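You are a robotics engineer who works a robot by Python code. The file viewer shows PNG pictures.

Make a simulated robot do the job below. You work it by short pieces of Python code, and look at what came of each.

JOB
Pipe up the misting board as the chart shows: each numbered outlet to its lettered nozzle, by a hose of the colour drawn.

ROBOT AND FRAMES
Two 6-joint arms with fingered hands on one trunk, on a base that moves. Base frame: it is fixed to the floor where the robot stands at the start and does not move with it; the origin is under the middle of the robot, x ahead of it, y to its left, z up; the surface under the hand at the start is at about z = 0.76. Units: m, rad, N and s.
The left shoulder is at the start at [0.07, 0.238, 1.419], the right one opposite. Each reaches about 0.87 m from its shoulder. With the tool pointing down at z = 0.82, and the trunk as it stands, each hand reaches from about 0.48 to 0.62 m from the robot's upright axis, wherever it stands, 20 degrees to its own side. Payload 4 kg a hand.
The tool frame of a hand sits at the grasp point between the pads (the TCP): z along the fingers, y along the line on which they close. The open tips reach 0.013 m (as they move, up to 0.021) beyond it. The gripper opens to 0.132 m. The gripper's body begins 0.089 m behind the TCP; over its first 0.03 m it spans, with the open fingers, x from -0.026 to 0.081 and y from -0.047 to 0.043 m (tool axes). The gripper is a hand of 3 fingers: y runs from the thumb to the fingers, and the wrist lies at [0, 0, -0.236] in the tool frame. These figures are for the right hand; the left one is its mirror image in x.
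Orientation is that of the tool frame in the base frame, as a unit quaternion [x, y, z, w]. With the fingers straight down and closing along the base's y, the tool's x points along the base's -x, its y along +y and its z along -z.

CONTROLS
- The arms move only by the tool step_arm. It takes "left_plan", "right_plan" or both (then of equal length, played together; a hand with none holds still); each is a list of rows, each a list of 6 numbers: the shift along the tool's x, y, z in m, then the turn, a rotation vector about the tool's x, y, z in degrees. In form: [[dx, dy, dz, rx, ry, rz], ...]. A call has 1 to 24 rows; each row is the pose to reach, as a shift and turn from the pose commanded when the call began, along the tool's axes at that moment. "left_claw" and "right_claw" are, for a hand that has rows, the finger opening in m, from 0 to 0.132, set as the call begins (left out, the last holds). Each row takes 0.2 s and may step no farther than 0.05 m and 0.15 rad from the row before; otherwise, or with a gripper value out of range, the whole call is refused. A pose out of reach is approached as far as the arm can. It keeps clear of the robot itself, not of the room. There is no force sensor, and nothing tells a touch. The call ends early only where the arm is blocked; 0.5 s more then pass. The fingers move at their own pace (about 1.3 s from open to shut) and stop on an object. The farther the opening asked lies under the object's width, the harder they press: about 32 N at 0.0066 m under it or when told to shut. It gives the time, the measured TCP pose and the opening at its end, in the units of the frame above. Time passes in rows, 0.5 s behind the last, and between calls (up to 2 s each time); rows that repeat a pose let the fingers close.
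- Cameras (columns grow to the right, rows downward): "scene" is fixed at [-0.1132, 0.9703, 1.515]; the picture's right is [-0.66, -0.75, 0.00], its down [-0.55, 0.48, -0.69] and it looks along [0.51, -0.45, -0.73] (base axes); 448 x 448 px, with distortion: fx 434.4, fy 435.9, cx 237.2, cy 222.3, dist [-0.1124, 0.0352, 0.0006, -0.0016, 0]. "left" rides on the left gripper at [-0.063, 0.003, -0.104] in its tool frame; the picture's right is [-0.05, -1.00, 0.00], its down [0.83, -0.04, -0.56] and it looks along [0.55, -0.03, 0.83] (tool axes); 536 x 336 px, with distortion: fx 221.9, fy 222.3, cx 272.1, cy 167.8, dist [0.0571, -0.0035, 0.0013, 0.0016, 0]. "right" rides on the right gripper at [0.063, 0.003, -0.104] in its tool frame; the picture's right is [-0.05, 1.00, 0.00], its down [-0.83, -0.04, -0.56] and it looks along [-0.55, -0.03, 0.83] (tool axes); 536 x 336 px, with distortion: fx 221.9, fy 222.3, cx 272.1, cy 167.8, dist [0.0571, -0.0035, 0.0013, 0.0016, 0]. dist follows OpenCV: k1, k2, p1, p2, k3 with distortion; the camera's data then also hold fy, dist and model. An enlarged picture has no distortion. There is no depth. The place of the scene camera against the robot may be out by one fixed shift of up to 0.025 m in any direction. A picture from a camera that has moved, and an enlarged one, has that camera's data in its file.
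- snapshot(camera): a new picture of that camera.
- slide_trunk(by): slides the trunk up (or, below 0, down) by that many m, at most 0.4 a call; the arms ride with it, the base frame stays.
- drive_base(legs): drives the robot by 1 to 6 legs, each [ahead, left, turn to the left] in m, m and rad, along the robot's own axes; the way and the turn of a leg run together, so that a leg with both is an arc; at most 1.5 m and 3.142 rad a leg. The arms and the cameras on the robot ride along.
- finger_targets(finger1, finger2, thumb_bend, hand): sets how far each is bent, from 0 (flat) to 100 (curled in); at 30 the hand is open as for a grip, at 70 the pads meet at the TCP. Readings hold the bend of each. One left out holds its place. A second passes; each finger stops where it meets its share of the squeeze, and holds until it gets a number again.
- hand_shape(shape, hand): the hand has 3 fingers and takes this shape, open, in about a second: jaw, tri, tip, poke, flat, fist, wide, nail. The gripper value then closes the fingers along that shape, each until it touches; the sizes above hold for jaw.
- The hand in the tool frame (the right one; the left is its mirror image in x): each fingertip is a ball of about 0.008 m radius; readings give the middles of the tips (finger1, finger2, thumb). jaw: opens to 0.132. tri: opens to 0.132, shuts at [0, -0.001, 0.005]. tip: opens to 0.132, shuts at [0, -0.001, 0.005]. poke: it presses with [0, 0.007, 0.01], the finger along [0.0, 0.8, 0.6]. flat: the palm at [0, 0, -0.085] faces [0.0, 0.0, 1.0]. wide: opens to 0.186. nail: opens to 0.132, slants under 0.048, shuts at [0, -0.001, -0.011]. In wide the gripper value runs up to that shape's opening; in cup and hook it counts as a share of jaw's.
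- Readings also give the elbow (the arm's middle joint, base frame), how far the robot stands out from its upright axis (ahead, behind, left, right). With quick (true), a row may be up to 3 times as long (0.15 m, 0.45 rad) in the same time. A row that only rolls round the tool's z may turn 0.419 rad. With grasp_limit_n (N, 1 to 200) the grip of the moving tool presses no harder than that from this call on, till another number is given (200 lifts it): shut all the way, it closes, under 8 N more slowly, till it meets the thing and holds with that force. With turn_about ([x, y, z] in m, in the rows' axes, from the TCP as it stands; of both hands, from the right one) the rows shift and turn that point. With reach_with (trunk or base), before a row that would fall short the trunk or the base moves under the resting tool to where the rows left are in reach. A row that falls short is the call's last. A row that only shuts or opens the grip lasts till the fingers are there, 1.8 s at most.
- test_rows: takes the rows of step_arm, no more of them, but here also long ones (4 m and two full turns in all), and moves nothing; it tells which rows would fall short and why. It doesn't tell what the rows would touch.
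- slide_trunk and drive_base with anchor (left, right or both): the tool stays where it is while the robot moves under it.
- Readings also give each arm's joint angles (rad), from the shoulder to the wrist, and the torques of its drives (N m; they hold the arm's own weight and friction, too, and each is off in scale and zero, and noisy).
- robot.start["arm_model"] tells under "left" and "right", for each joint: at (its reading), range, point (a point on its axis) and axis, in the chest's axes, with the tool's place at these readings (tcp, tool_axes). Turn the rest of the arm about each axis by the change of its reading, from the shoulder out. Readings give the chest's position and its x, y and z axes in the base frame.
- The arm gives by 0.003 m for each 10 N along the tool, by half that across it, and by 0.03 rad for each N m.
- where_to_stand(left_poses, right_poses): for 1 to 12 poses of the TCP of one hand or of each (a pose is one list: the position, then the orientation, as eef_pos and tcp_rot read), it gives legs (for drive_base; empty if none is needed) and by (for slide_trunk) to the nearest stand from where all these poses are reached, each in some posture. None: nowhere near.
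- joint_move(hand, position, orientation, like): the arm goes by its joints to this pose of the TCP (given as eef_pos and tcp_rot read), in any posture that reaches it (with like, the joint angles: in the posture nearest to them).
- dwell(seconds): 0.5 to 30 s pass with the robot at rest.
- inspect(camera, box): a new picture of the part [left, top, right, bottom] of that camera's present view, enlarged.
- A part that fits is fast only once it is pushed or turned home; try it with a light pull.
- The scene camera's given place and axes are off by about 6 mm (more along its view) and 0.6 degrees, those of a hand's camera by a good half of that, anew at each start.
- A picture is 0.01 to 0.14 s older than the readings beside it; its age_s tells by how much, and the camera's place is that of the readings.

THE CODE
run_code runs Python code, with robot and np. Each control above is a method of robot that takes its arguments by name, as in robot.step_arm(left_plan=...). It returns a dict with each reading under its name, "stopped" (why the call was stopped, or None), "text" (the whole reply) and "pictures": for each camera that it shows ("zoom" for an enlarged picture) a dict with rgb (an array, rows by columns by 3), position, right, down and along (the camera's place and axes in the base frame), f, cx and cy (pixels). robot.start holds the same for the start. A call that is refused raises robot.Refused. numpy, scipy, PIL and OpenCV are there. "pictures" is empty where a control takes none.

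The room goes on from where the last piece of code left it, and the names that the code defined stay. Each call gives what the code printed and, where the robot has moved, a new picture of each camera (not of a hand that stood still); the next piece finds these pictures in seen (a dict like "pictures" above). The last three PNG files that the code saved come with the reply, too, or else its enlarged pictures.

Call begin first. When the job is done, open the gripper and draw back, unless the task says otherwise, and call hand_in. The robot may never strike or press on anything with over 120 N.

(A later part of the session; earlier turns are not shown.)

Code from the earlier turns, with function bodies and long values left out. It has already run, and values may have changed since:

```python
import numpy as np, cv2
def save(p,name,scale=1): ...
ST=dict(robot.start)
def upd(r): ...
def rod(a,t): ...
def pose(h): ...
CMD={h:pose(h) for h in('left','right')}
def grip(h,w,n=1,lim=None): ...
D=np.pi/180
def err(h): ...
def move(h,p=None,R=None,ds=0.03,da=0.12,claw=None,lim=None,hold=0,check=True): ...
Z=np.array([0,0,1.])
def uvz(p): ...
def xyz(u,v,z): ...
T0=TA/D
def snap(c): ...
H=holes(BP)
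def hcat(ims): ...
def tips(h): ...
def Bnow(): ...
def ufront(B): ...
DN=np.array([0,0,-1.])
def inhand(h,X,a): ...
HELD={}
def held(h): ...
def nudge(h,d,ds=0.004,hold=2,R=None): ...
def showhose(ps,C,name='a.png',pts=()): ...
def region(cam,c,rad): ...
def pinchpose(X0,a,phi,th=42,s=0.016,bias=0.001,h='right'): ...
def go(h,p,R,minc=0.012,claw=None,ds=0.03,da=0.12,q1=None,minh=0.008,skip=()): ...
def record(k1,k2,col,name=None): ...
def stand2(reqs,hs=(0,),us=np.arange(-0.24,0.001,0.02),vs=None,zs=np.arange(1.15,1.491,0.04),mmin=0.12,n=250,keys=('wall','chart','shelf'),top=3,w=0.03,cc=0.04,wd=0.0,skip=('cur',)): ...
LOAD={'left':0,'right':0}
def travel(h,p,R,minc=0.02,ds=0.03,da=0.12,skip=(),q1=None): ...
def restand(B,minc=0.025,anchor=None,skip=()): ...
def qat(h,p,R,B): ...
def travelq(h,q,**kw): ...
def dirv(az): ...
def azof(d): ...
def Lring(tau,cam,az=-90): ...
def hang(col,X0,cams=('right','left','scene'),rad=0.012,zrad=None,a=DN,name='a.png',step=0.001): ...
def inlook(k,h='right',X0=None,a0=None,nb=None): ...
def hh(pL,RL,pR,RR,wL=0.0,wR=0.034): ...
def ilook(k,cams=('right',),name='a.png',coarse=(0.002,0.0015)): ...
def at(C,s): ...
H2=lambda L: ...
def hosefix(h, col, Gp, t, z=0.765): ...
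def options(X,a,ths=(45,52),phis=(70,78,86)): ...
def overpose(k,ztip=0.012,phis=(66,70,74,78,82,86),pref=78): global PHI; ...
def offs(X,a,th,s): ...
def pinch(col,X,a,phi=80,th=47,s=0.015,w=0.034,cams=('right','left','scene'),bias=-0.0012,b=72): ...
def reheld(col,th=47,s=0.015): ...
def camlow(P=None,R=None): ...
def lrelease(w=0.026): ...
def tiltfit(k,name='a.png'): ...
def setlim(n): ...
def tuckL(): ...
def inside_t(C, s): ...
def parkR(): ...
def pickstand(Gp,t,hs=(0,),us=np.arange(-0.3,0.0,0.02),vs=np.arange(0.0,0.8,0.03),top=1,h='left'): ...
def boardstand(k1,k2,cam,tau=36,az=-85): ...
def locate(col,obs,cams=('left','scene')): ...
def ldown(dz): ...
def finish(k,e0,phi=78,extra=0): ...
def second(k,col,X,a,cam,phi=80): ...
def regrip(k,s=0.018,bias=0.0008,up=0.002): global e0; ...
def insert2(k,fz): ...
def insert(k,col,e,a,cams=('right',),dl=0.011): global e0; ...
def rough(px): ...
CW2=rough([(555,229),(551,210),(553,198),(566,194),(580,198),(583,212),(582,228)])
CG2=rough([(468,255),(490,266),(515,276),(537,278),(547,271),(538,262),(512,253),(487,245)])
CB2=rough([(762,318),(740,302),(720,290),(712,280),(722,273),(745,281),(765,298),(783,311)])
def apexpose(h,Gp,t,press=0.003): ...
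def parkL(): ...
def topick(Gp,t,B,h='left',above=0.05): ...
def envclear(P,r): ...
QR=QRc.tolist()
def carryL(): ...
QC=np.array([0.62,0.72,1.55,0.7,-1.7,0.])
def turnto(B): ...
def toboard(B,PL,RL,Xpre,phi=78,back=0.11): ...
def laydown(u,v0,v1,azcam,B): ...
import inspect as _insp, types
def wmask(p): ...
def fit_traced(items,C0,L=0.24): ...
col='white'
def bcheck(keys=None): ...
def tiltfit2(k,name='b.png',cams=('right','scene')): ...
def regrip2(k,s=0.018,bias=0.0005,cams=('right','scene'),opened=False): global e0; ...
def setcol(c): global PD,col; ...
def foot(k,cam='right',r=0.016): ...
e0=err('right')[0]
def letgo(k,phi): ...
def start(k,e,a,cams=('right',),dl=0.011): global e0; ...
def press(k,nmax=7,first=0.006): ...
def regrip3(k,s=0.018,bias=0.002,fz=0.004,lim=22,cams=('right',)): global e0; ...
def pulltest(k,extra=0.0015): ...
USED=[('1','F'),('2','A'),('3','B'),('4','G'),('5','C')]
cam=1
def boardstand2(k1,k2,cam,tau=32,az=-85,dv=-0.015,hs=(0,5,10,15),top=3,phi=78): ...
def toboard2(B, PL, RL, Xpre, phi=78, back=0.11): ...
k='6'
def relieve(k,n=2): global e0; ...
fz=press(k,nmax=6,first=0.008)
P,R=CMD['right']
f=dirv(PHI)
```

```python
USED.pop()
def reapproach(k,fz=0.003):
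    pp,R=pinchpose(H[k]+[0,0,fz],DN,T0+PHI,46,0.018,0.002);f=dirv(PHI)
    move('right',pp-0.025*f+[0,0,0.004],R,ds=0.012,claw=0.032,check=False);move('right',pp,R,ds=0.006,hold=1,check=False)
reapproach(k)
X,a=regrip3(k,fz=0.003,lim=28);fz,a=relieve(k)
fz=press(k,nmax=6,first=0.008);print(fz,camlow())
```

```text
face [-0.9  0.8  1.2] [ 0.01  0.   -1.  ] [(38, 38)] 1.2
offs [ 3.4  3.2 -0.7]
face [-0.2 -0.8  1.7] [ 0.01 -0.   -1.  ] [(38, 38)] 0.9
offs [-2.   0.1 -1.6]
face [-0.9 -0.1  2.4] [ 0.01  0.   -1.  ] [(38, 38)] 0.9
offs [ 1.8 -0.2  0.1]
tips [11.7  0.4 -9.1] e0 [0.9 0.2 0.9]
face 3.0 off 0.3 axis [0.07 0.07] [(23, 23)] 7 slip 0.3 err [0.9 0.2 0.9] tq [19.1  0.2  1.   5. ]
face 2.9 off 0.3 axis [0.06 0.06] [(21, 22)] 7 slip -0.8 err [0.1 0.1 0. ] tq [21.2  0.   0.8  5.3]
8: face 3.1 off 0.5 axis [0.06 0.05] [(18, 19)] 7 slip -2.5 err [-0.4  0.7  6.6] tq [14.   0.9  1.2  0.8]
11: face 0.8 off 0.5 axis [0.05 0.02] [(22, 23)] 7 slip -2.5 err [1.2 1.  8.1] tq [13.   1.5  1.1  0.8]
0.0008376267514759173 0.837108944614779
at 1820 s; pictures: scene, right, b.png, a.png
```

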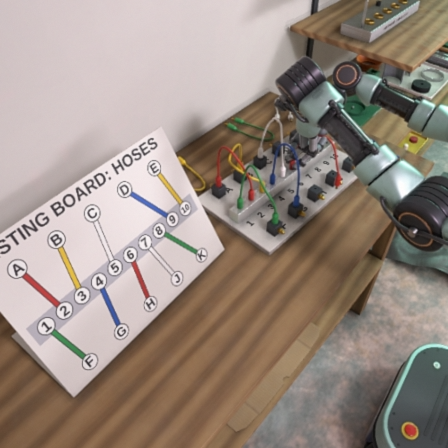

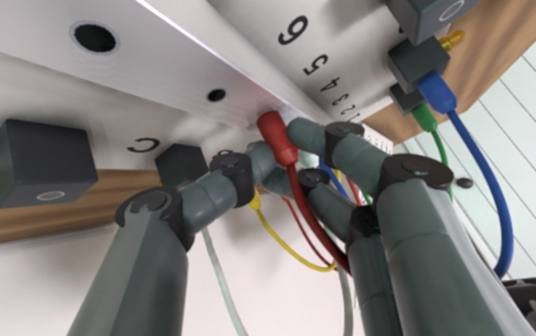

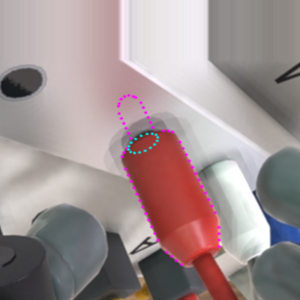

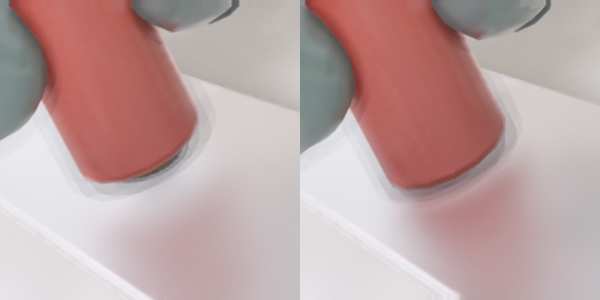

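```python
def seat(k,extra=0.003):
    ims=[]
    nudge('right',[0,0,-extra],ds=0.002,hold=3);print('pressed',end=' ');f1,_,_=inlook(k,X0=H[k],a0=DN);ims.append(foot(k));t1=ST['right_joint torques'][0]
    nudge('right',[0,0,err('right')[0][2]+0.0005],ds=0.003,hold=2)
    for i in range(2):
        if err('right')[0][2]<-0.0018:break
        nudge('right',[0,0,0.0018],ds=0.003,hold=2)
    print('pull',end=' ');f2,_,_=inlook(k,X0=H[k],a0=DN);ims.append(foot(k))
    nudge('right',[0,0,err('right')[0][2]-0.008],ds=0.003,hold=2);print('again',end=' ');f3,_,_=inlook(k,X0=H[k],a0=DN);ims.append(foot(k));save(hcat(ims),'b.png');return f1,f2,f3
def letgo(k,phi):
    ez=err('right')[0][2];nudge('right',[0,0,ez-0.002],ds=0.003,hold=1)
    grip('right',0.034,n=3,lim=14);f=dirv(phi);dz=max(0.005,0.819-camlow());nudge('right',[0,0,dz],ds=0.005,hold=1)
    nudge('right',-0.025*f+[0,0,0.008],ds=0.01,hold=1);assert np.linalg.norm(err('right')[0])<0.005,'held back'
    i1=foot(k);nudge('right',-0.035*f+[0,0,0.012],ds=0.015,hold=2)
    print('free',end=' ');ff,a,im=inlook(k,X0=H[k],a0=DN);save(hcat([i1,foot(k),foot(k,'scene')]),'a.png');USED.append((k,));return ff
fs=seat(k)
if max(fs)<0.001:letgo(k,PHI)
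```

```text
pressed face -0.1 off 0.3 axis [ 0.04 -0.01] [(20, 20)] 7 slip -1.9 err [ 1.8 -0.5  9.8] tq [11.6  2.   1.1 -0.1]
pull face -0.1 off 0.3 axis [0.06 0.02] [(23, 23)] 7 slip 0.6 err [ 0.4  0.5 -3.1] tq [22.1 -1.3  0.9  6. ]
again face 0.0 off 0.5 axis [ 0.04 -0.01] [(20, 20)] 7 slip -1.8 err [0.6 0.6 7.2] tq [13.4  1.2  1.1  0.7]
free face 0.3 off 0.1 axis [0.06 0.07] [(38, 38)] 7 slip 21.1 err [-0.7  0.5 -0.3] tq [19.1  2.   0.8  4.1]
at 1831 s; pictures: scene, right, b.png, a.png
```

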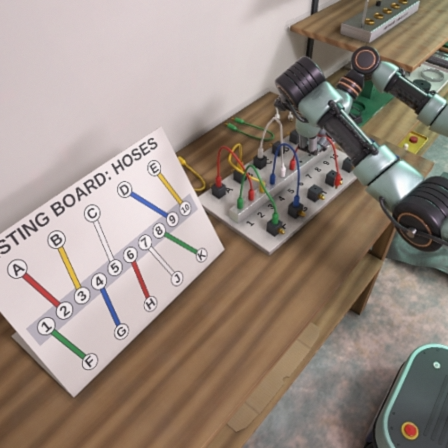

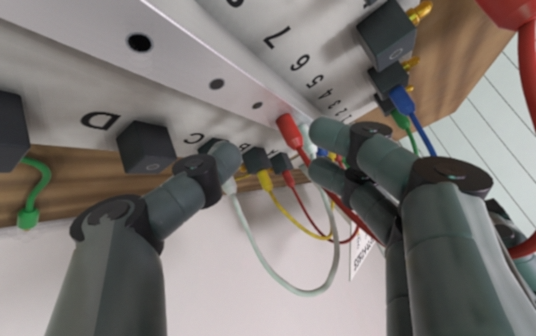

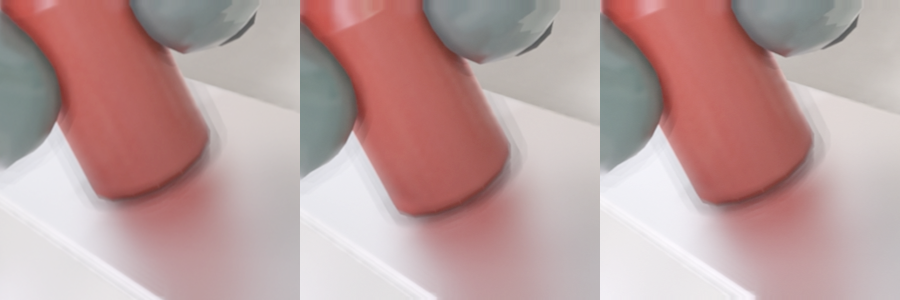

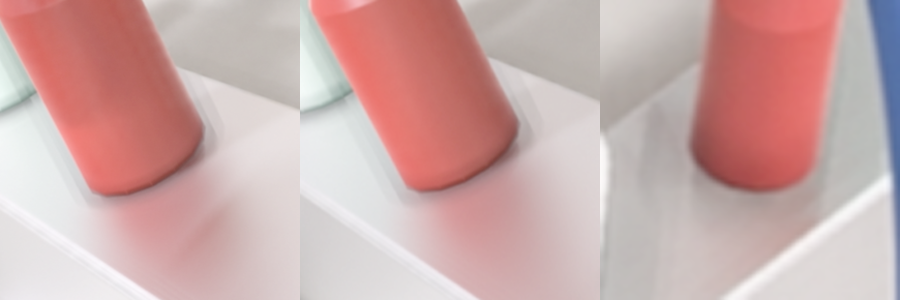

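```python
nudge('right',-0.045*dirv(PHI)+xyz(-0.02,0,0.005),ds=0.02,hold=0)
move('left',xyz(0.436,0.228,0.937),ds=0.006,hold=4)
X,a=hang('red',CMD['left'][0]+xyz(-0.057,-0.014,-0.108),cams=('right','scene'),rad=0.008,name='a.png');options(X,a)
```

```text
plug [0.374  0.225  0.8274] [-0.005 -0.    -1.   ] 1.62 ([(55, 57), (47, 57)], [[0.5, -1.4]])
rel L [-0.062 -0.002 -0.108]
45 {70: (0.063, 0.3), 78: (0.06, 0.25), 86: (0.053, 0.2)}
52 {70: (0.064, 0.41), 78: (0.064, 0.35), 86: (0.064, 0.28)}
at 1834 s; pictures: scene, right, left, a.png
```

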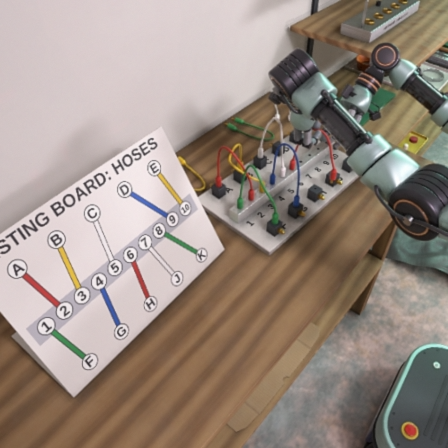

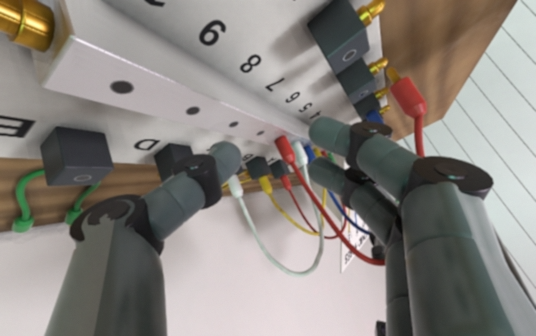

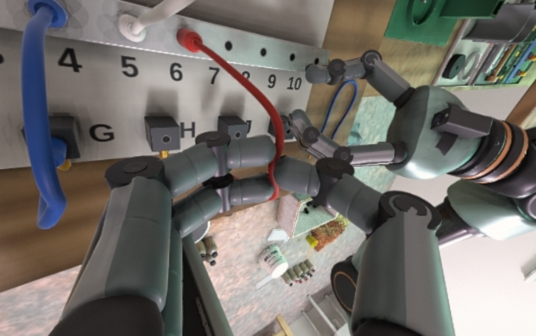

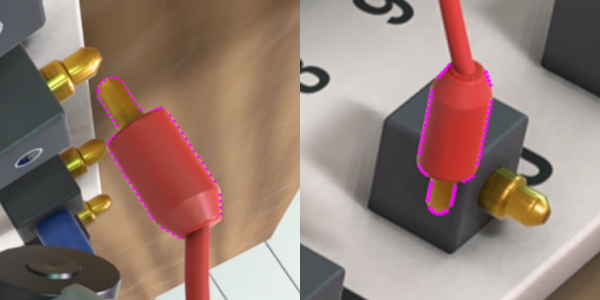

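```python
def second(k,col,X,a,cam,phi=80,cams=('right','scene'),away=(-0.03,0.08,0.08),tau=55):
    f=dirv(phi);d=(X-CMD['right'][0])@f
    if d<0.06:nudge('right',-(0.06-d)*f,ds=0.02,hold=0)
    X,a=pinch(col,X,a,phi=phi,b=67,bias=0.0005,cams=cams)
    o=offs(X,a,47,0.015);assert abs(o[0])<0.004 and ST['right_fingertips'][0][1]-ST['right_fingertips'][2][1]>0.0215,'poor pinch'
    grip('left',0.026,n=3);LOAD['left']=0;P,R=CMD['left'];move('left',P-0.03*R[:,2]+[0,0,0.018],ds=0.012,hold=0)
    P=CMD['left'][0];travel('left',P+xyz(*away),Lring(tau,cam,-75),ds=0.04)
    X,a=reheld(col);pR,RR=overpose(k,0.013);P=CMD['right'][0]
    if P[2]<pR[2]-0.003:move('right',np.r_[P[:2],pR[2]],ds=0.008,check=False)
    move('right',pR,RR,ds=0.01,hold=2,check=False);X,a=reheld(col);return ilook(k,('right',),name='a.png')
k='H';e,a=second(k,col,X,a,cam)
```

```text
plug [0.3758 0.223  0.8278] [ 0.007 -0.    -1.   ] 1.83 ([(55, 57), (30, 57)], [[-0.2, -0.1]])
plug [0.3751 0.2228 0.8289] [ 0.002 -0.007 -1.   ] 1.88 ([(49, 57)], [])
fwd/along/side [-0.  -1.4 -0.7] by first fit [ 0.2 -0.3 -0.1]
plug [0.377  0.2219 0.828 ] [-0.021 -0.012 -1.   ] 1.7 ([(37, 45)], [])
held [ 1.  -1.3 -0.6] angle 48 [  9.2  25.8 -15.9]
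plug [0.3773 0.2213 0.8284] [-0.002 -0.021 -1.   ] 1.71 ([(34, 42)], [])
held [ 1.1 -1.3 -0.6] angle 48 [  8.4  25.8 -15. ]
phi 78 margin 0.34
plug [0.3978 0.2592 0.833 ] [ 0.012  0.017 -1.   ] 1.73 ([(43, 43)], [])
held [-0.1  0.8 -0.6] angle 47 [  8.4  25.8 -15. ]
tip-hole mm [ 0.91  0.83 13.16] axis [ 0.012  0.017 -1.   ] [(43, 43)] [[0.54, 1.2, 1.0]]
at 1847 s; pictures: scene, right, left, b.png, a.png
```

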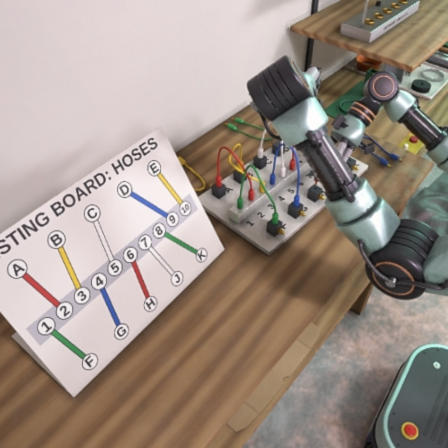

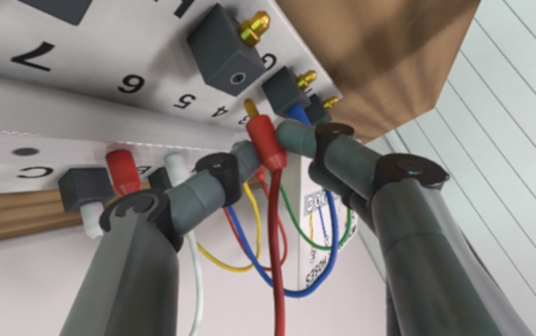

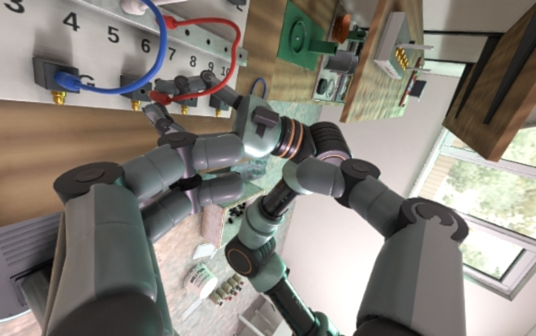

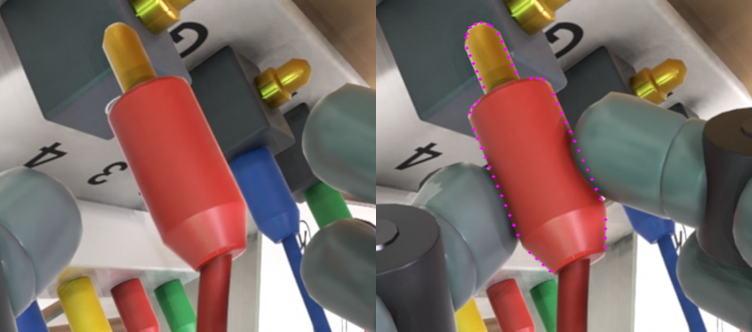

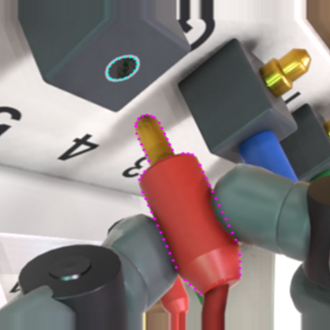

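```python
def home(k,fz=0.006,cams=('right',)):
    X,a=regrip3(k,fz=fz,lim=28,cams=cams)
    if np.linalg.norm(a[:2])>0.25 or np.linalg.norm((X-H[k])[:2])>0.003:return 1
    fz,a=relieve(k)
    if np.linalg.norm(a[:2])>0.22:return 1
    return press(k,nmax=7,first=0.008)
ok=start(k,e,a);print(ok)
if ok:fz=home(k);print(fz,camlow())
```

```text
tip-hole mm [-0.08 -0.39  4.01] axis [-0.001  0.002 -1.   ] [(38, 40)] [[0.54, 0.2, 1.0]]
face 10.5 off 0.2 axis [0.05 0.11] [(23, 23)] J slip -0.2 err [ 0.2 -0.2  1.1] tq [13.4 -0.5  1.7  3.3]
face 5.4 off 0.2 axis [ 0.02 -0.04] [(22, 22)] J slip -1.1 err [-0.8  1.   2.3] tq [13.   1.4  0.9  2.2]
True
face [-0.  -1.4  4.8] [ 0.01  0.04 -1.  ] [(38, 38)] 1.2
offs [ 0.5  1.  -0.4]
face [-0.5 -0.7  4.8] [ 0.01  0.04 -1.  ] [(38, 38)] 0.6
offs [ 2.2  1.4 -1.9]
tips [13.3 -0.5 -9.9] e0 [ 0.5  0.5 -1. ]
face 6.5 off 0.1 axis [0.1  0.15] [(24, 25)] J slip -1.4 err [ 0.5  0.5 -1. ] tq [16.  -0.8  1.   5. ]
face 7.1 off 0.6 axis [0.09 0.12] [(22, 24)] J slip -0.3 err [ 1.   0.6 -0. ] tq [18.2 -0.8  1.2  5.4]
8: face 6.2 off 0.5 axis [0.18 0.32] [(22, 24)] J slip -0.1 err [0.3 1.2 5.5] tq [13.5  1.8  1.4  1.7]
0.0062017532797523645 0.8419137462939306
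at 1862 s; pictures: scene, right, b.png, a.png
```

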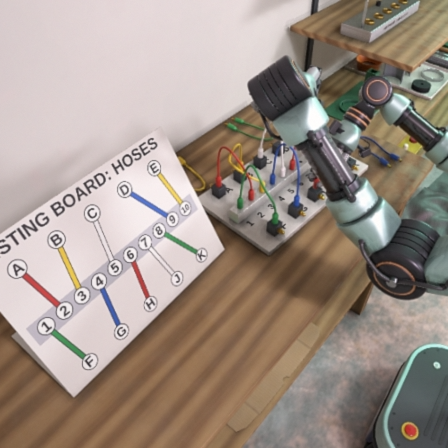

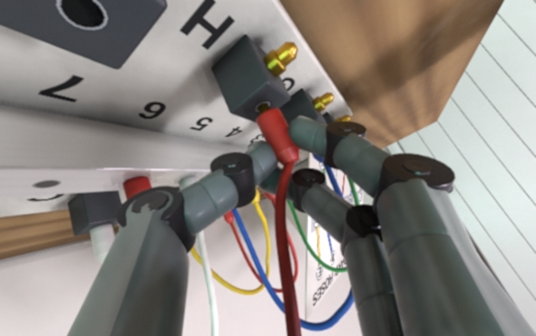

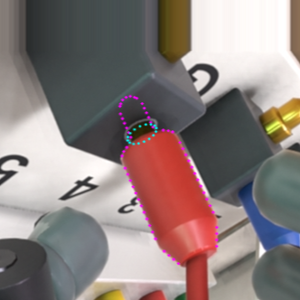

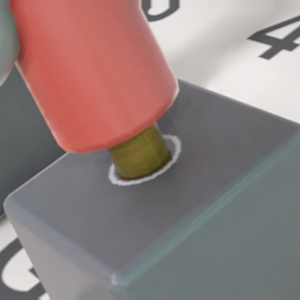

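```python
nudge('right',[0,0,0.003],hold=2)
X,a=tiltfit2(k,cams=('right','left','scene'));print(np.round(np.array(offs(X,a,47,0.018))*1000,1),np.round(uvz(err('right')[0])*1000,1),np.round(np.array(ST['right_fingertips'])*1000,1))
```

```text
face [-0.2  1.   5.7] [ 0.01 -0.02 -1.  ] [(19, 24), (12, 17), (25, 26)] 1.0
face [0.1 0.5 5.9] [ 0.11 -0.22 -0.97] [(16, 22), (11, 28), (25, 26)] 1.1
face [0.  0.6 5.9] [ 0.11 -0.22 -0.97] [(12, 20), (13, 28), (25, 26)] 1.0
[ 2.8 -0.6 -0.8] [0.4 1.  2.8] [[ 12.2  14.2   5.8]
 [-11.3  -3.4   1.2]
 [ -0.5  -7.4   1. ]]
at 1862 s; pictures: scene, b.png
```

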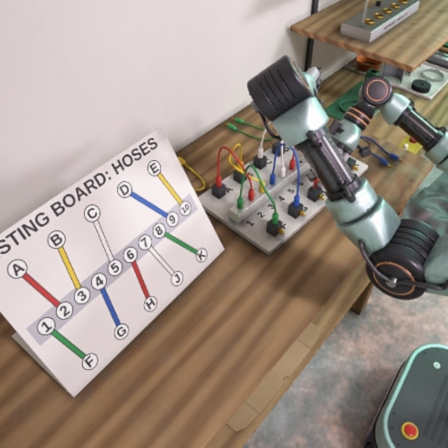

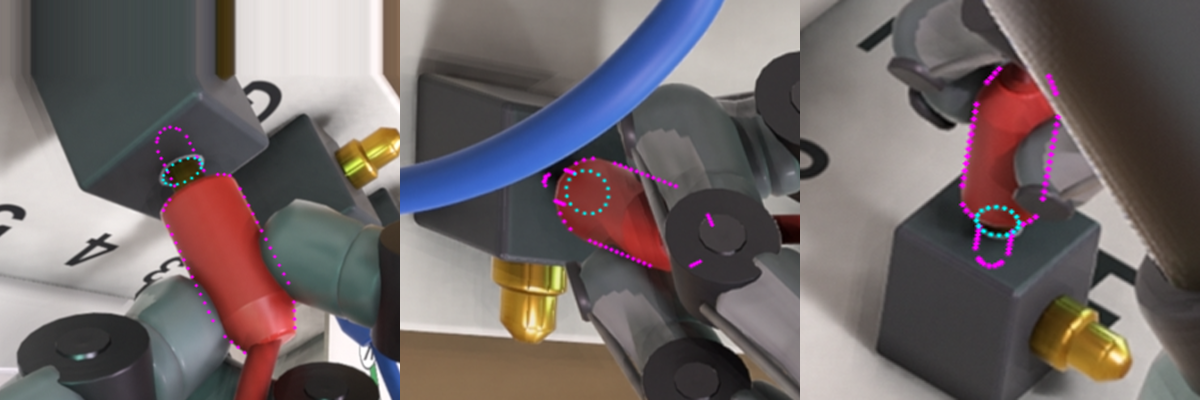

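```python
def press(k,nmax=7,first=0.006):
    ims=[];z0=CMD['right'][0][2];n=0;P0=pose('right')[0][2];f0=None
    for i in range(nmax):
        nudge('right',[0,0,-(first if i==0 else 0.003)],ds=0.002,hold=2)
        print(round((z0-CMD['right'][0][2])*1000),end=': ');fz,a,im=inlook(k,X0=H[k]+[0,0,max(0,held('right')[0][2]-H[k][2]+0.002)],a0=DN);ims.append(foot(k));ee=err('right')[0];ez=ee[2]
        slip=H[k][2]+max(fz,0)-held('right')[0][2];n+=fz<0.001
        if n>=2 or (n and ez>0.007) or slip>0.0085 or ez>0.0125 or np.linalg.norm(ee[:2])>0.005:break
    save(hcat(ims[-4:]),'a.png');return fz
HELD['right']=inhand('right',X,a)
fz=press(k,nmax=6,first=0.006);print(fz,camlow())
```

```text
6: face 3.8 off 0.1 axis [-0.04 -0.15] [(23, 25)] J slip 0.8 err [0.2 2.  8.1] tq [11.1  2.2  1.2  0.9]
9: face 6.0 off 0.5 axis [0.09 0.17] [(21, 22)] J slip -1.4 err [1.1 0.5 9.8] tq [10.3  2.6  1.1  0.2]
12: face -0.6 off 0.2 axis [-0.07 -0.23] [(21, 21)] J slip 0.5 err [1.1 0.8 9.3] tq [11.1  1.4  1.3  0.5]
-0.0005980414625466057 0.8367137462939306
at 1866 s; pictures: scene, right, a.png
```

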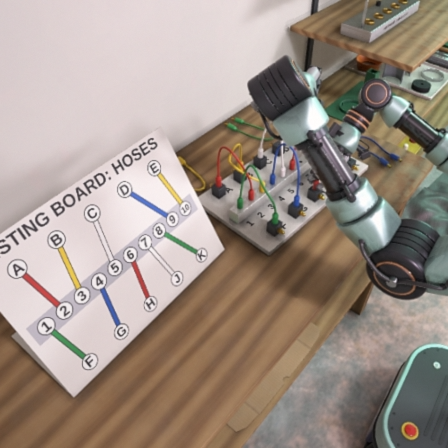

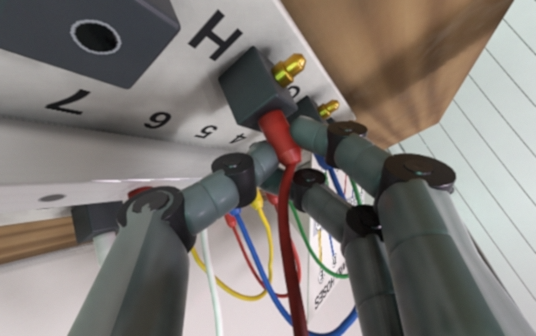

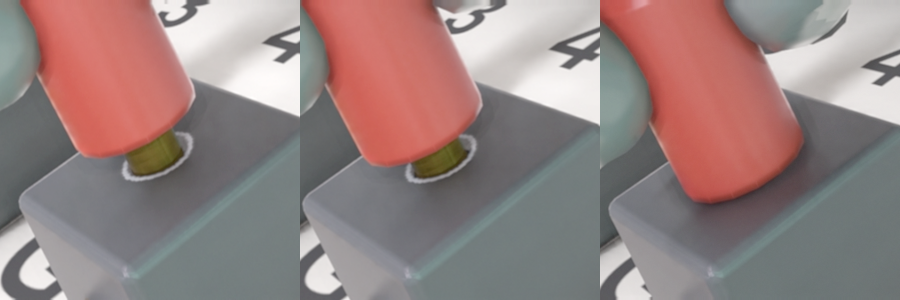

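```python
fs=seat(k,extra=0.001)
letgo(k,PHI)
nudge('right',-0.04*dirv(PHI)+[0,0,0.04],ds=0.02,hold=1)
USED=[('1','F'),('2','A'),('3','B'),('4','G'),('5','C'),('6','H')]
record('6','H','red',name='c.png')
```

```text
pressed face 0.2 off 0.3 axis [ 0.02 -0.01] [(20, 21)] J slip 0.8 err [ 1.1  0.8 10.2] tq [10.3  1.8  1.   0.5]
pull face 2.4 off 0.8 axis [0.05 0.07] [(21, 22)] J slip 0.8 err [ 0.2  1.2 -1.3] tq [22.4 -2.4  1.3  7.9]
again face 1.9 off 0.1 axis [0.08 0.14] [(22, 23)] J slip 0.1 err [0.2 0.8 5.9] tq [15.7  0.4  1.2  3.4]
free face 2.4 off 0.0 axis [0.03 0.13] [(36, 38)] J slip 20.3 err [0.5 0.9 0.2] tq [15.7  1.9  0.8  3.3]
arch top [0.4475 0.2482 0.9342] 156.3
at 1878 s; pictures: scene, right, b.png, a.png, c.png
```

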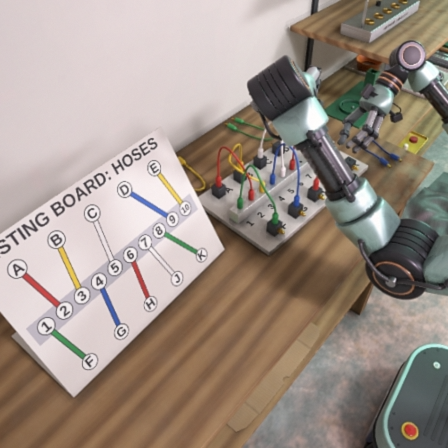

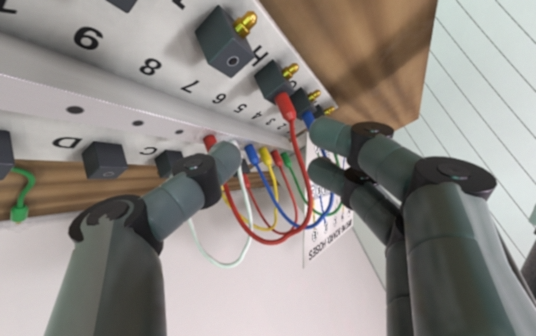

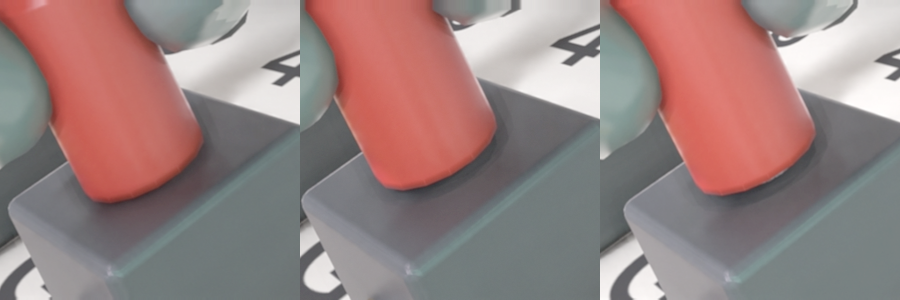

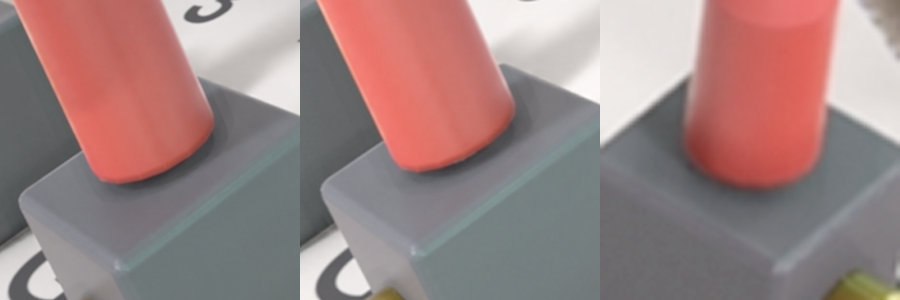

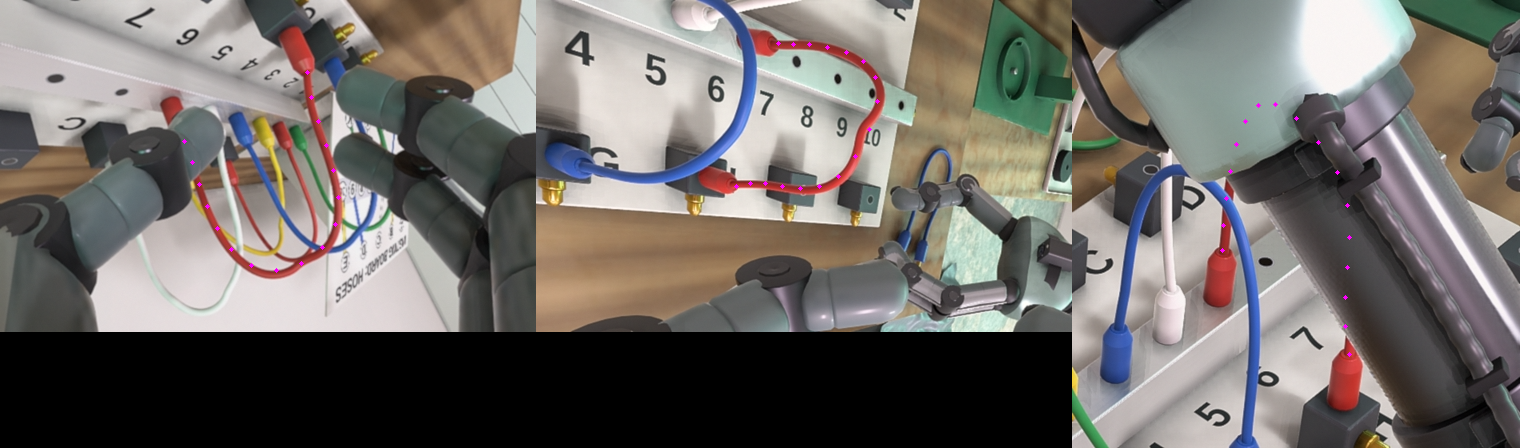

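```python
def seat(k,extra=0.002,t0=None):
    # press flush, then a light pull (about 4 N by the shoulder torque), then leave it pressed
    ims=[]
    nudge('right',[0,0,-extra],ds=0.002,hold=3);print('pressed',end=' ');f1,_,_=inlook(k,X0=H[k],a0=DN);ims.append(foot(k))
    if f1>0.0011:save(hcat(ims),'b.png');return (f1,)
    nudge('right',[0,0,err('right')[0][2]-0.002],ds=0.003,hold=3)
    for i in range(5):
        if ST['right_joint torques'][0]>TQ0+1.8 or err('right')[0][2]<-0.0022:break
        nudge('right',[0,0,0.001],ds=0.003,hold=2)
    print('pull',round(TQ0,1),end=' ');f2,_,_=inlook(k,X0=H[k],a0=DN);ims.append(foot(k))
    nudge('right',[0,0,err('right')[0][2]-0.009],ds=0.003,hold=3);print('again',end=' ');f3,_,_=inlook(k,X0=H[k],a0=DN);ims.append(foot(k));save(hcat(ims),'b.png');return f1,f2,f3
def home(k,fz=0.006,cams=('right',)):
    global TQ0
    X,a=regrip3(k,fz=fz,lim=28,cams=cams);TQ0=ST['right_joint torques'][0]
    if np.linalg.norm(a[:2])>0.25 or np.linalg.norm((X-H[k])[:2])>0.003:return 1
    ee=err('right')[0];sd=np.cross(DN,dirv(PHI))
    if abs(ee@sd)>0.0013:nudge('right',sd*(ee@sd),hold=3)
    return press(k,nmax=7,first=0.008)
reapproach(k,0.002);fz=home(k,0.002);print(fz)
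if fz<0.0015:
    fs=seat(k)
```

```text
face [-0.6  0.6  0.6] [-0.02 -0.   -1.  ] [(37, 38)] 0.9
offs [ 1.7  1.3 -0.1]
tips [ 12.4  -2.4 -10.4] e0 [ 0.2  0.9 -0.5]
8: face 1.8 off 0.5 axis [0.1  0.08] [(20, 23)] J slip -1.8 err [0.6 0.1 5.9] tq [9.9 0.7 0.9 0.6]
11: face 6.5 off 0.2 axis [0.37 0.56] [(18, 23)] J slip -5.0 err [0.7 0.8 7.5] tq [ 8.3  1.5  1.  -0.4]
0.006500460876319392
at 1887 s; pictures: scene, right, b.png, a.png
```

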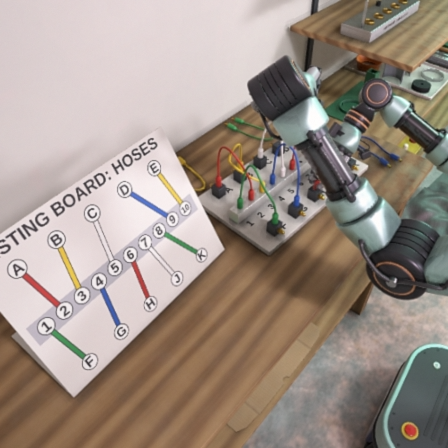

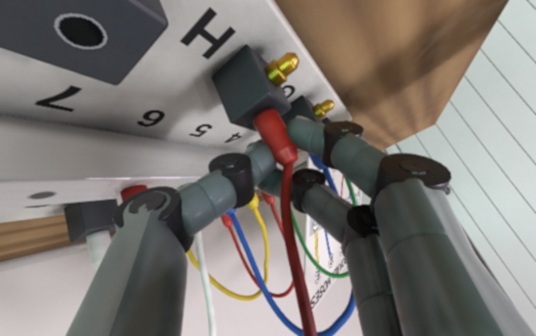

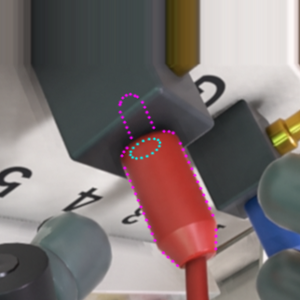

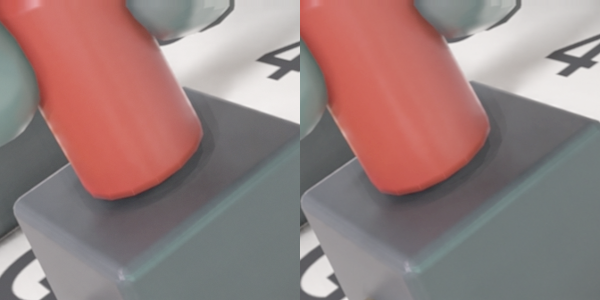

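```python
src=_insp.getsource(inlook).replace("def inlook(k,h='right',X0=None,a0=None,nb=None)","def inlook(k,h='right',X0=None,a0=None,nb=None)").replace("parts='bcr',coarse=(0.003,0.002,0.0015))","parts='bcr',coarse=(0.003,0.002,0.0015),prior=(0.01,0.012 if a0 is DN else 0.5))")
exec(src)
inlook(k,X0=H[k]+[0,0,0.001],a0=DN)
fs=seat(k,extra=0.004);print(fs)
```

```text
face 1.7 off 1.2 axis [ 0.03 -0.01] [(18, 23)] J slip -5.9 err [0.7 0.8 7.5] tq [ 8.3  1.5  1.  -0.4]
pressed face -0.1 off 0.5 axis [ 0.06 -0.02] [(22, 23)] J slip -3.4 err [2.4 1.  9.9] tq [ 6.2  2.1  1.2 -1.5]
pull 17.1 face -0.3 off 0.3 axis [ 0.05 -0.02] [(21, 24)] J slip -3.2 err [ 1.9  0.8 -2.9] tq [17.  -2.4  1.1  5.1]
again face 0.7 off 1.0 axis [ 0.03 -0.01] [(16, 22)] J slip -6.9 err [1.8 0.6 8.4] tq [ 7.   0.8  1.  -1.3]
(np.float64(-6.478341390681042e-05), np.float64(-0.0003216401200919483), np.float64(0.0006861231559109893))
at 1895 s; pictures: scene, b.png
```

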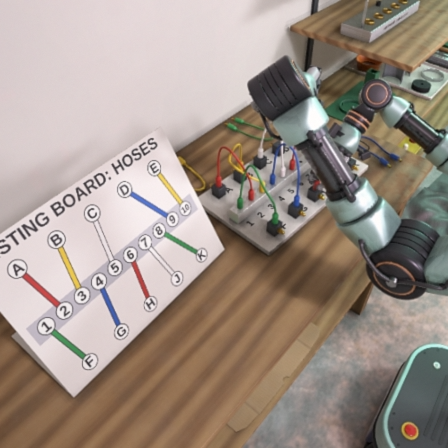

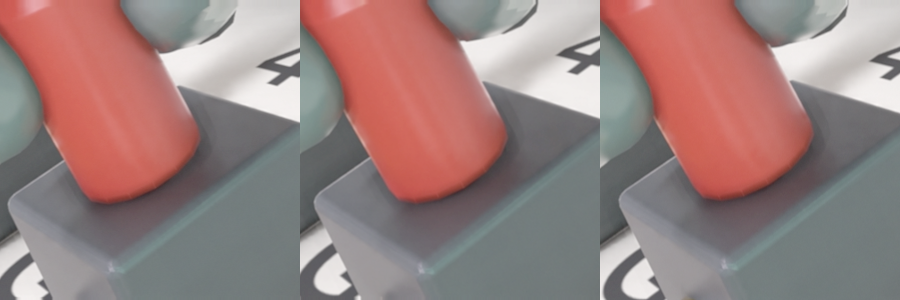

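```python
letgo(k,PHI)
nudge('right',-0.04*dirv(PHI)+[0,0,0.04],ds=0.02,hold=1)
USED=[('1','F'),('2','A'),('3','B'),('4','G'),('5','C'),('6','H')]
restand(np.r_[Bnow()[:3],1.46],minc=0.0);parkR();carryL();bcheck()
for nm,Cc in(('W2',CW2),('G2',CG2),('B2',CB2)):print(nm,np.round([uvz(c)[:2] for c in Cc[::2]],3).tolist())
save(region('scene',xyz(0.68,0.08,0.77),0.2),'b.png',2)
```

```text
free face 0.3 off 0.4 axis [ 0.03 -0.  ] [(37, 38)] J slip 18.1 err [-0.8  1.2  0.5] tq [15.6  1.1  1.3  4. ]
trunk [-0.2467, 0.2021, 1.4577] None
{'7': [-0.4, 0.1], '8': [-0.1, 0.1], '10': [-0.2, 0.1], 'E': [-0.0, -0.0], 'J': [-0.2, 0.0], 'K': [-0.2, 0.1]}
W2 [[0.694, 0.003], [0.707, -0.012], [0.72, -0.026], [0.733, -0.041], [0.743, -0.057], [0.749, -0.074], [0.742, -0.092], [0.724, -0.097], [0.709, -0.09], [0.696, -0.075], [0.684, -0.06], [0.674, -0.043], [0.663, -0.027]]
G2 [[0.751, 0.144], [0.73, 0.144], [0.709, 0.144], [0.688, 0.142], [0.667, 0.14], [0.648, 0.13], [0.638, 0.115], [0.643, 0.098], [0.663, 0.091], [0.684, 0.094], [0.705, 0.097], [0.725, 0.101], [0.746, 0.105]]
B2 [[0.344, -0.007], [0.364, -0.013], [0.383, -0.019], [0.404, -0.022], [0.423, -0.027], [0.44, -0.039], [0.439, -0.058], [0.425, -0.067], [0.405, -0.069], [0.386, -0.062], [0.367, -0.054], [0.348, -0.048], [0.329, -0.041]]
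at 1914 s; pictures: scene, right, left, a.png, s.png, b.png
```

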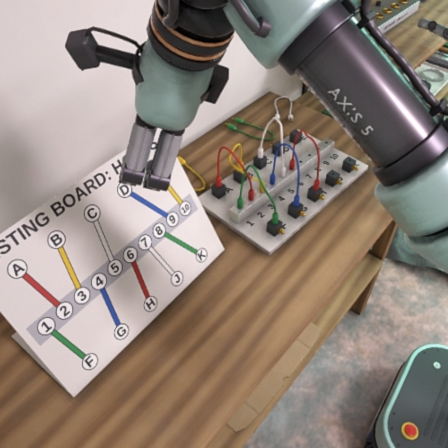

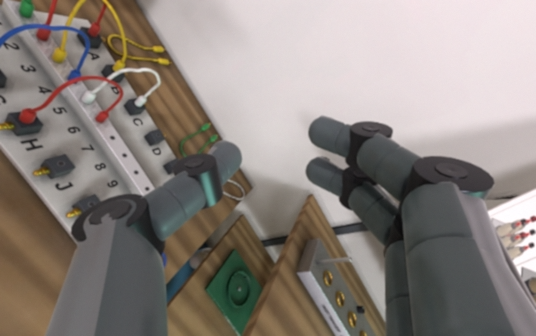

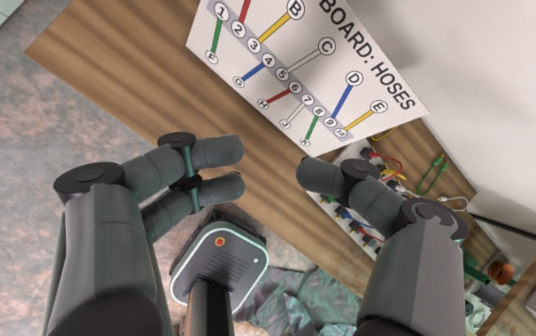

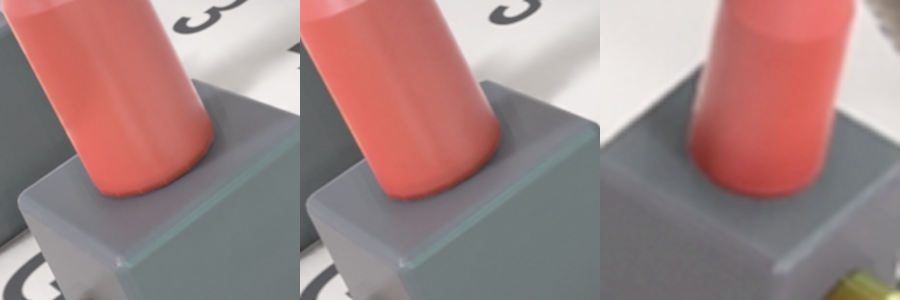

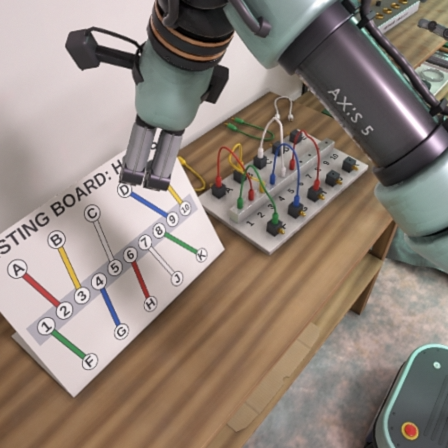

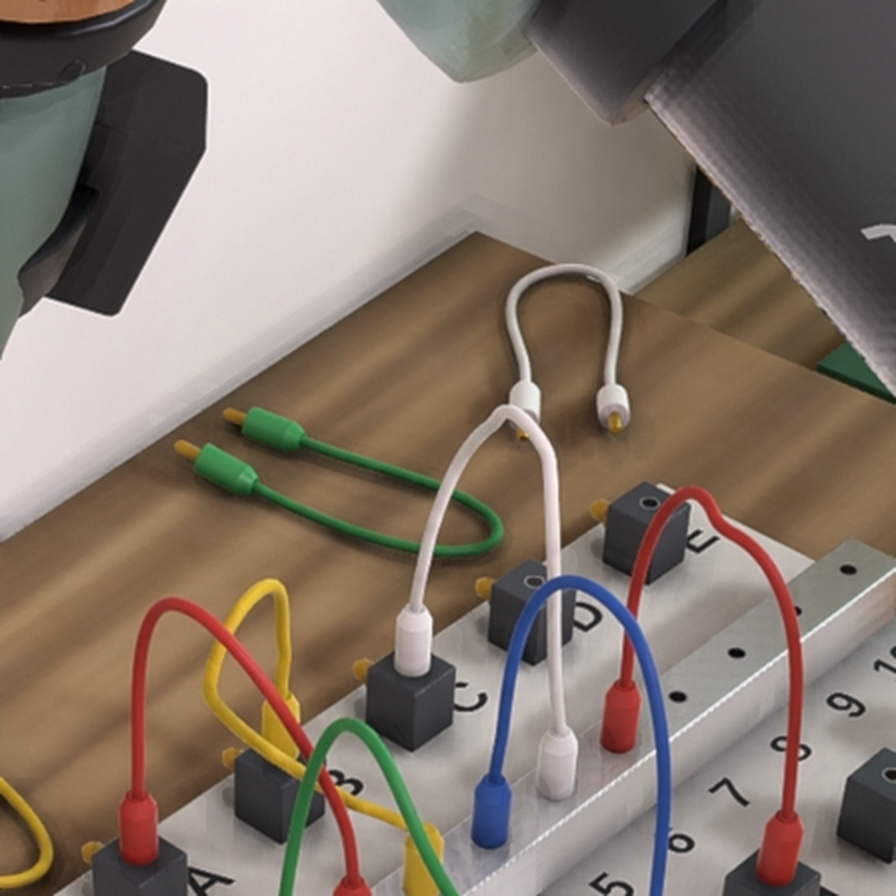

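```python
setcol('white');PITCH=0
Gp,t=at(CW2,0.182);print(np.round(uvz(Gp),3),azof(t))
G2=xyz(0.635,-0.066,0.765);t2=rod(Z,25*D)@t;G3=xyz(0.684,-0.064,0.765);t3=dirv(65)
rq=[]
for g_,t_ in((Gp,t),(G2,t2),(G3,t3)):
    pp,R=apexpose('left',g_,t_);rq+=[('left',pp,R,False)]
rq+=[('left',pp+[0,0,0.06],R,False)]
o=stand2(rq,hs=(-70,-60,-50,-40,-30),us=np.arange(-0.16,0.0,0.02),vs=np.arange(0.0,0.3,0.02),zs=np.arange(1.15,1.34,0.03),top=6,cc=0.03,w=0.014)
for x in o:print(np.round(x[0],2),x[1],x[2],np.round(x[3],1))
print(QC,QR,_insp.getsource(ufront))
```

```text
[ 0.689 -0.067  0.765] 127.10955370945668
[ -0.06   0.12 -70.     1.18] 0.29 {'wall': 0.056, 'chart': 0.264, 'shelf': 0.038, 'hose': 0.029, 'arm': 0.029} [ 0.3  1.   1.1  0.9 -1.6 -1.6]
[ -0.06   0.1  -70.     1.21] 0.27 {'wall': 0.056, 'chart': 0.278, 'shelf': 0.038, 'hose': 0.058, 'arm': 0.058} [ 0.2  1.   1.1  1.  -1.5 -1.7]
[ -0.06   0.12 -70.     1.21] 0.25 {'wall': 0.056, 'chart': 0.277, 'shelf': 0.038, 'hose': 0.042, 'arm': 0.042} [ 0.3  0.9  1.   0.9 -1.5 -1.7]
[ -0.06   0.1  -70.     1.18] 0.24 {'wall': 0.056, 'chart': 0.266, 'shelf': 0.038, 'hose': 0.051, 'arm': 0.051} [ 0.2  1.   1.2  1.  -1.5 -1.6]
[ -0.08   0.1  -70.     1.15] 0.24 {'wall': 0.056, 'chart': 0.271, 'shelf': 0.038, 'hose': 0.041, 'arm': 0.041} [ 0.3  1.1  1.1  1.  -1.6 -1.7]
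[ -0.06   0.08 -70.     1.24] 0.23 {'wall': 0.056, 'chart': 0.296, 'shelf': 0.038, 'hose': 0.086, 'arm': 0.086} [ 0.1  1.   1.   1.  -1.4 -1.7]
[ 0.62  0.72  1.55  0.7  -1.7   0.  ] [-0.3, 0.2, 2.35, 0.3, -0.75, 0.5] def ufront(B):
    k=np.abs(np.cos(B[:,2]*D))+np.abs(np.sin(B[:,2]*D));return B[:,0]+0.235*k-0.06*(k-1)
at 1914 s; pictures: none, as the robot has not moved
```

```python
def toback(Gp,t,B,above=0.05):
    B=np.array(B,float);pp,R=apexpose('left',Gp,t)
    if ST['left_shape']!='nail':upd(robot.hand_shape(shape='nail',hand='left'))
    grip('left',0.014,n=1,lim=5)
    restand([-0.17,0.22,-35,1.47],minc=0.02)
    travelq('left',qat('left',pp+[0,0,0.12],R,B),ds=0.048,da=0.145)
    restand(np.r_[B[:3],1.47],minc=0.02);restand(np.r_[Bnow()[:3],B[3]],minc=0.01)
    go('left',pp+[0,0,above],R,minc=0.002,minh=0.002);move('left',hold=3)
B=np.array([-0.06,0.10,-70,1.21]);toback(Gp,t,B)
q=region('left',Gp,0.07);showhose([q],CW2,'a.png',pts=[Gp])
```

```text
trunk [-0.2491, 0.2014, 1.4713] None
base [ -0.1667   0.2192 -34.8852] None
base [ -0.06     0.0986 -69.5492] None
trunk [-0.0722, 0.0879, 1.2137] None
at 1933 s; pictures: scene, right, left, a.png
```

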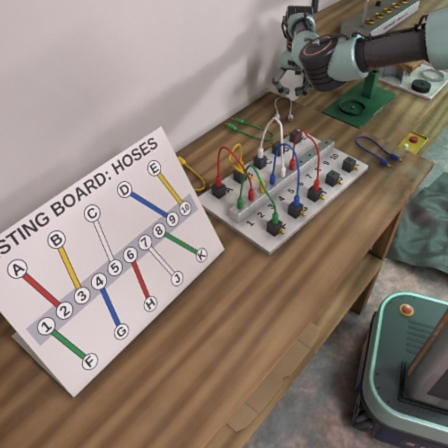

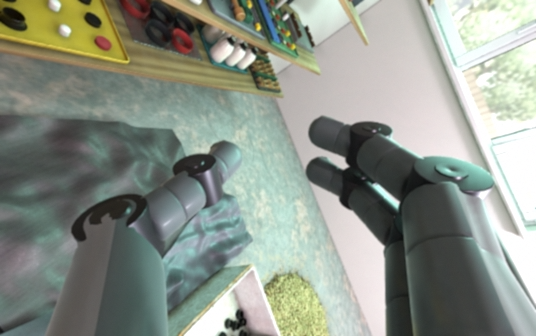

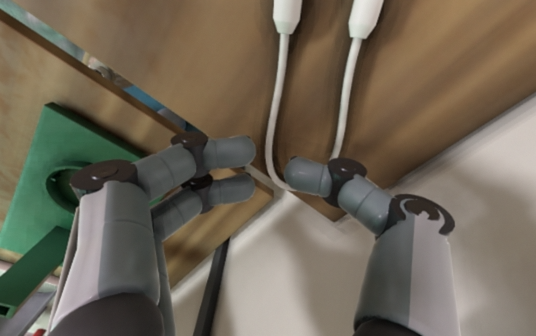

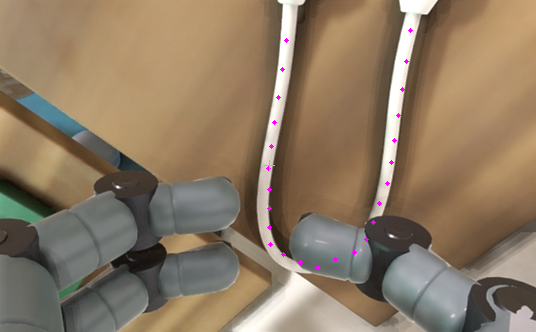

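```python
def legdrag(col,Gp,t,G2,ang,lim=2.5,up=0.004):
    h='left';p,R=apexpose(h,Gp,t);move(h,p+[0,0,0.014],R,ds=0.012,hold=3,claw=0.014)
    Gf=hosefix(h,col,Gp,t);e=Gf-(tips(h)[:2].mean(0)+tips(h)[2])/2;e[2]=0;nudge(h,e+[0,0,-0.014],ds=0.004)
    grip(h,0.0,n=3,lim=lim);print(np.round(np.array(ST[h+'_fingertips'])[:,1:].ravel()*1000,1));nudge(h,[0,0,up],ds=0.004);z1=snap(h)
    P=CMD[h][0];d=G2-Gp;d[2]=0;move(h,P+d,rod(Z,ang*D)@R,ds=0.006,da=0.05,hold=2);z2=snap(h)
    nudge(h,[0,0,-up+0.002],ds=0.004,hold=0);grip(h,0.016,n=3,lim=5);nudge(h,[0,0,0.06],ds=0.012,hold=3);save(hcat([z1['rgb'],z2['rgb']]),'a.png')
legdrag('white',Gp,t,xyz(0.63,-0.058,0.765),25)
save(region('scene',xyz(0.64,-0.03,0.77),0.11),'b.png')
```

```text
[  5.   -9.5   4.8 -10.  -10.1 -10.9]
at 1946 s; pictures: scene, left, a.png, b.png
```

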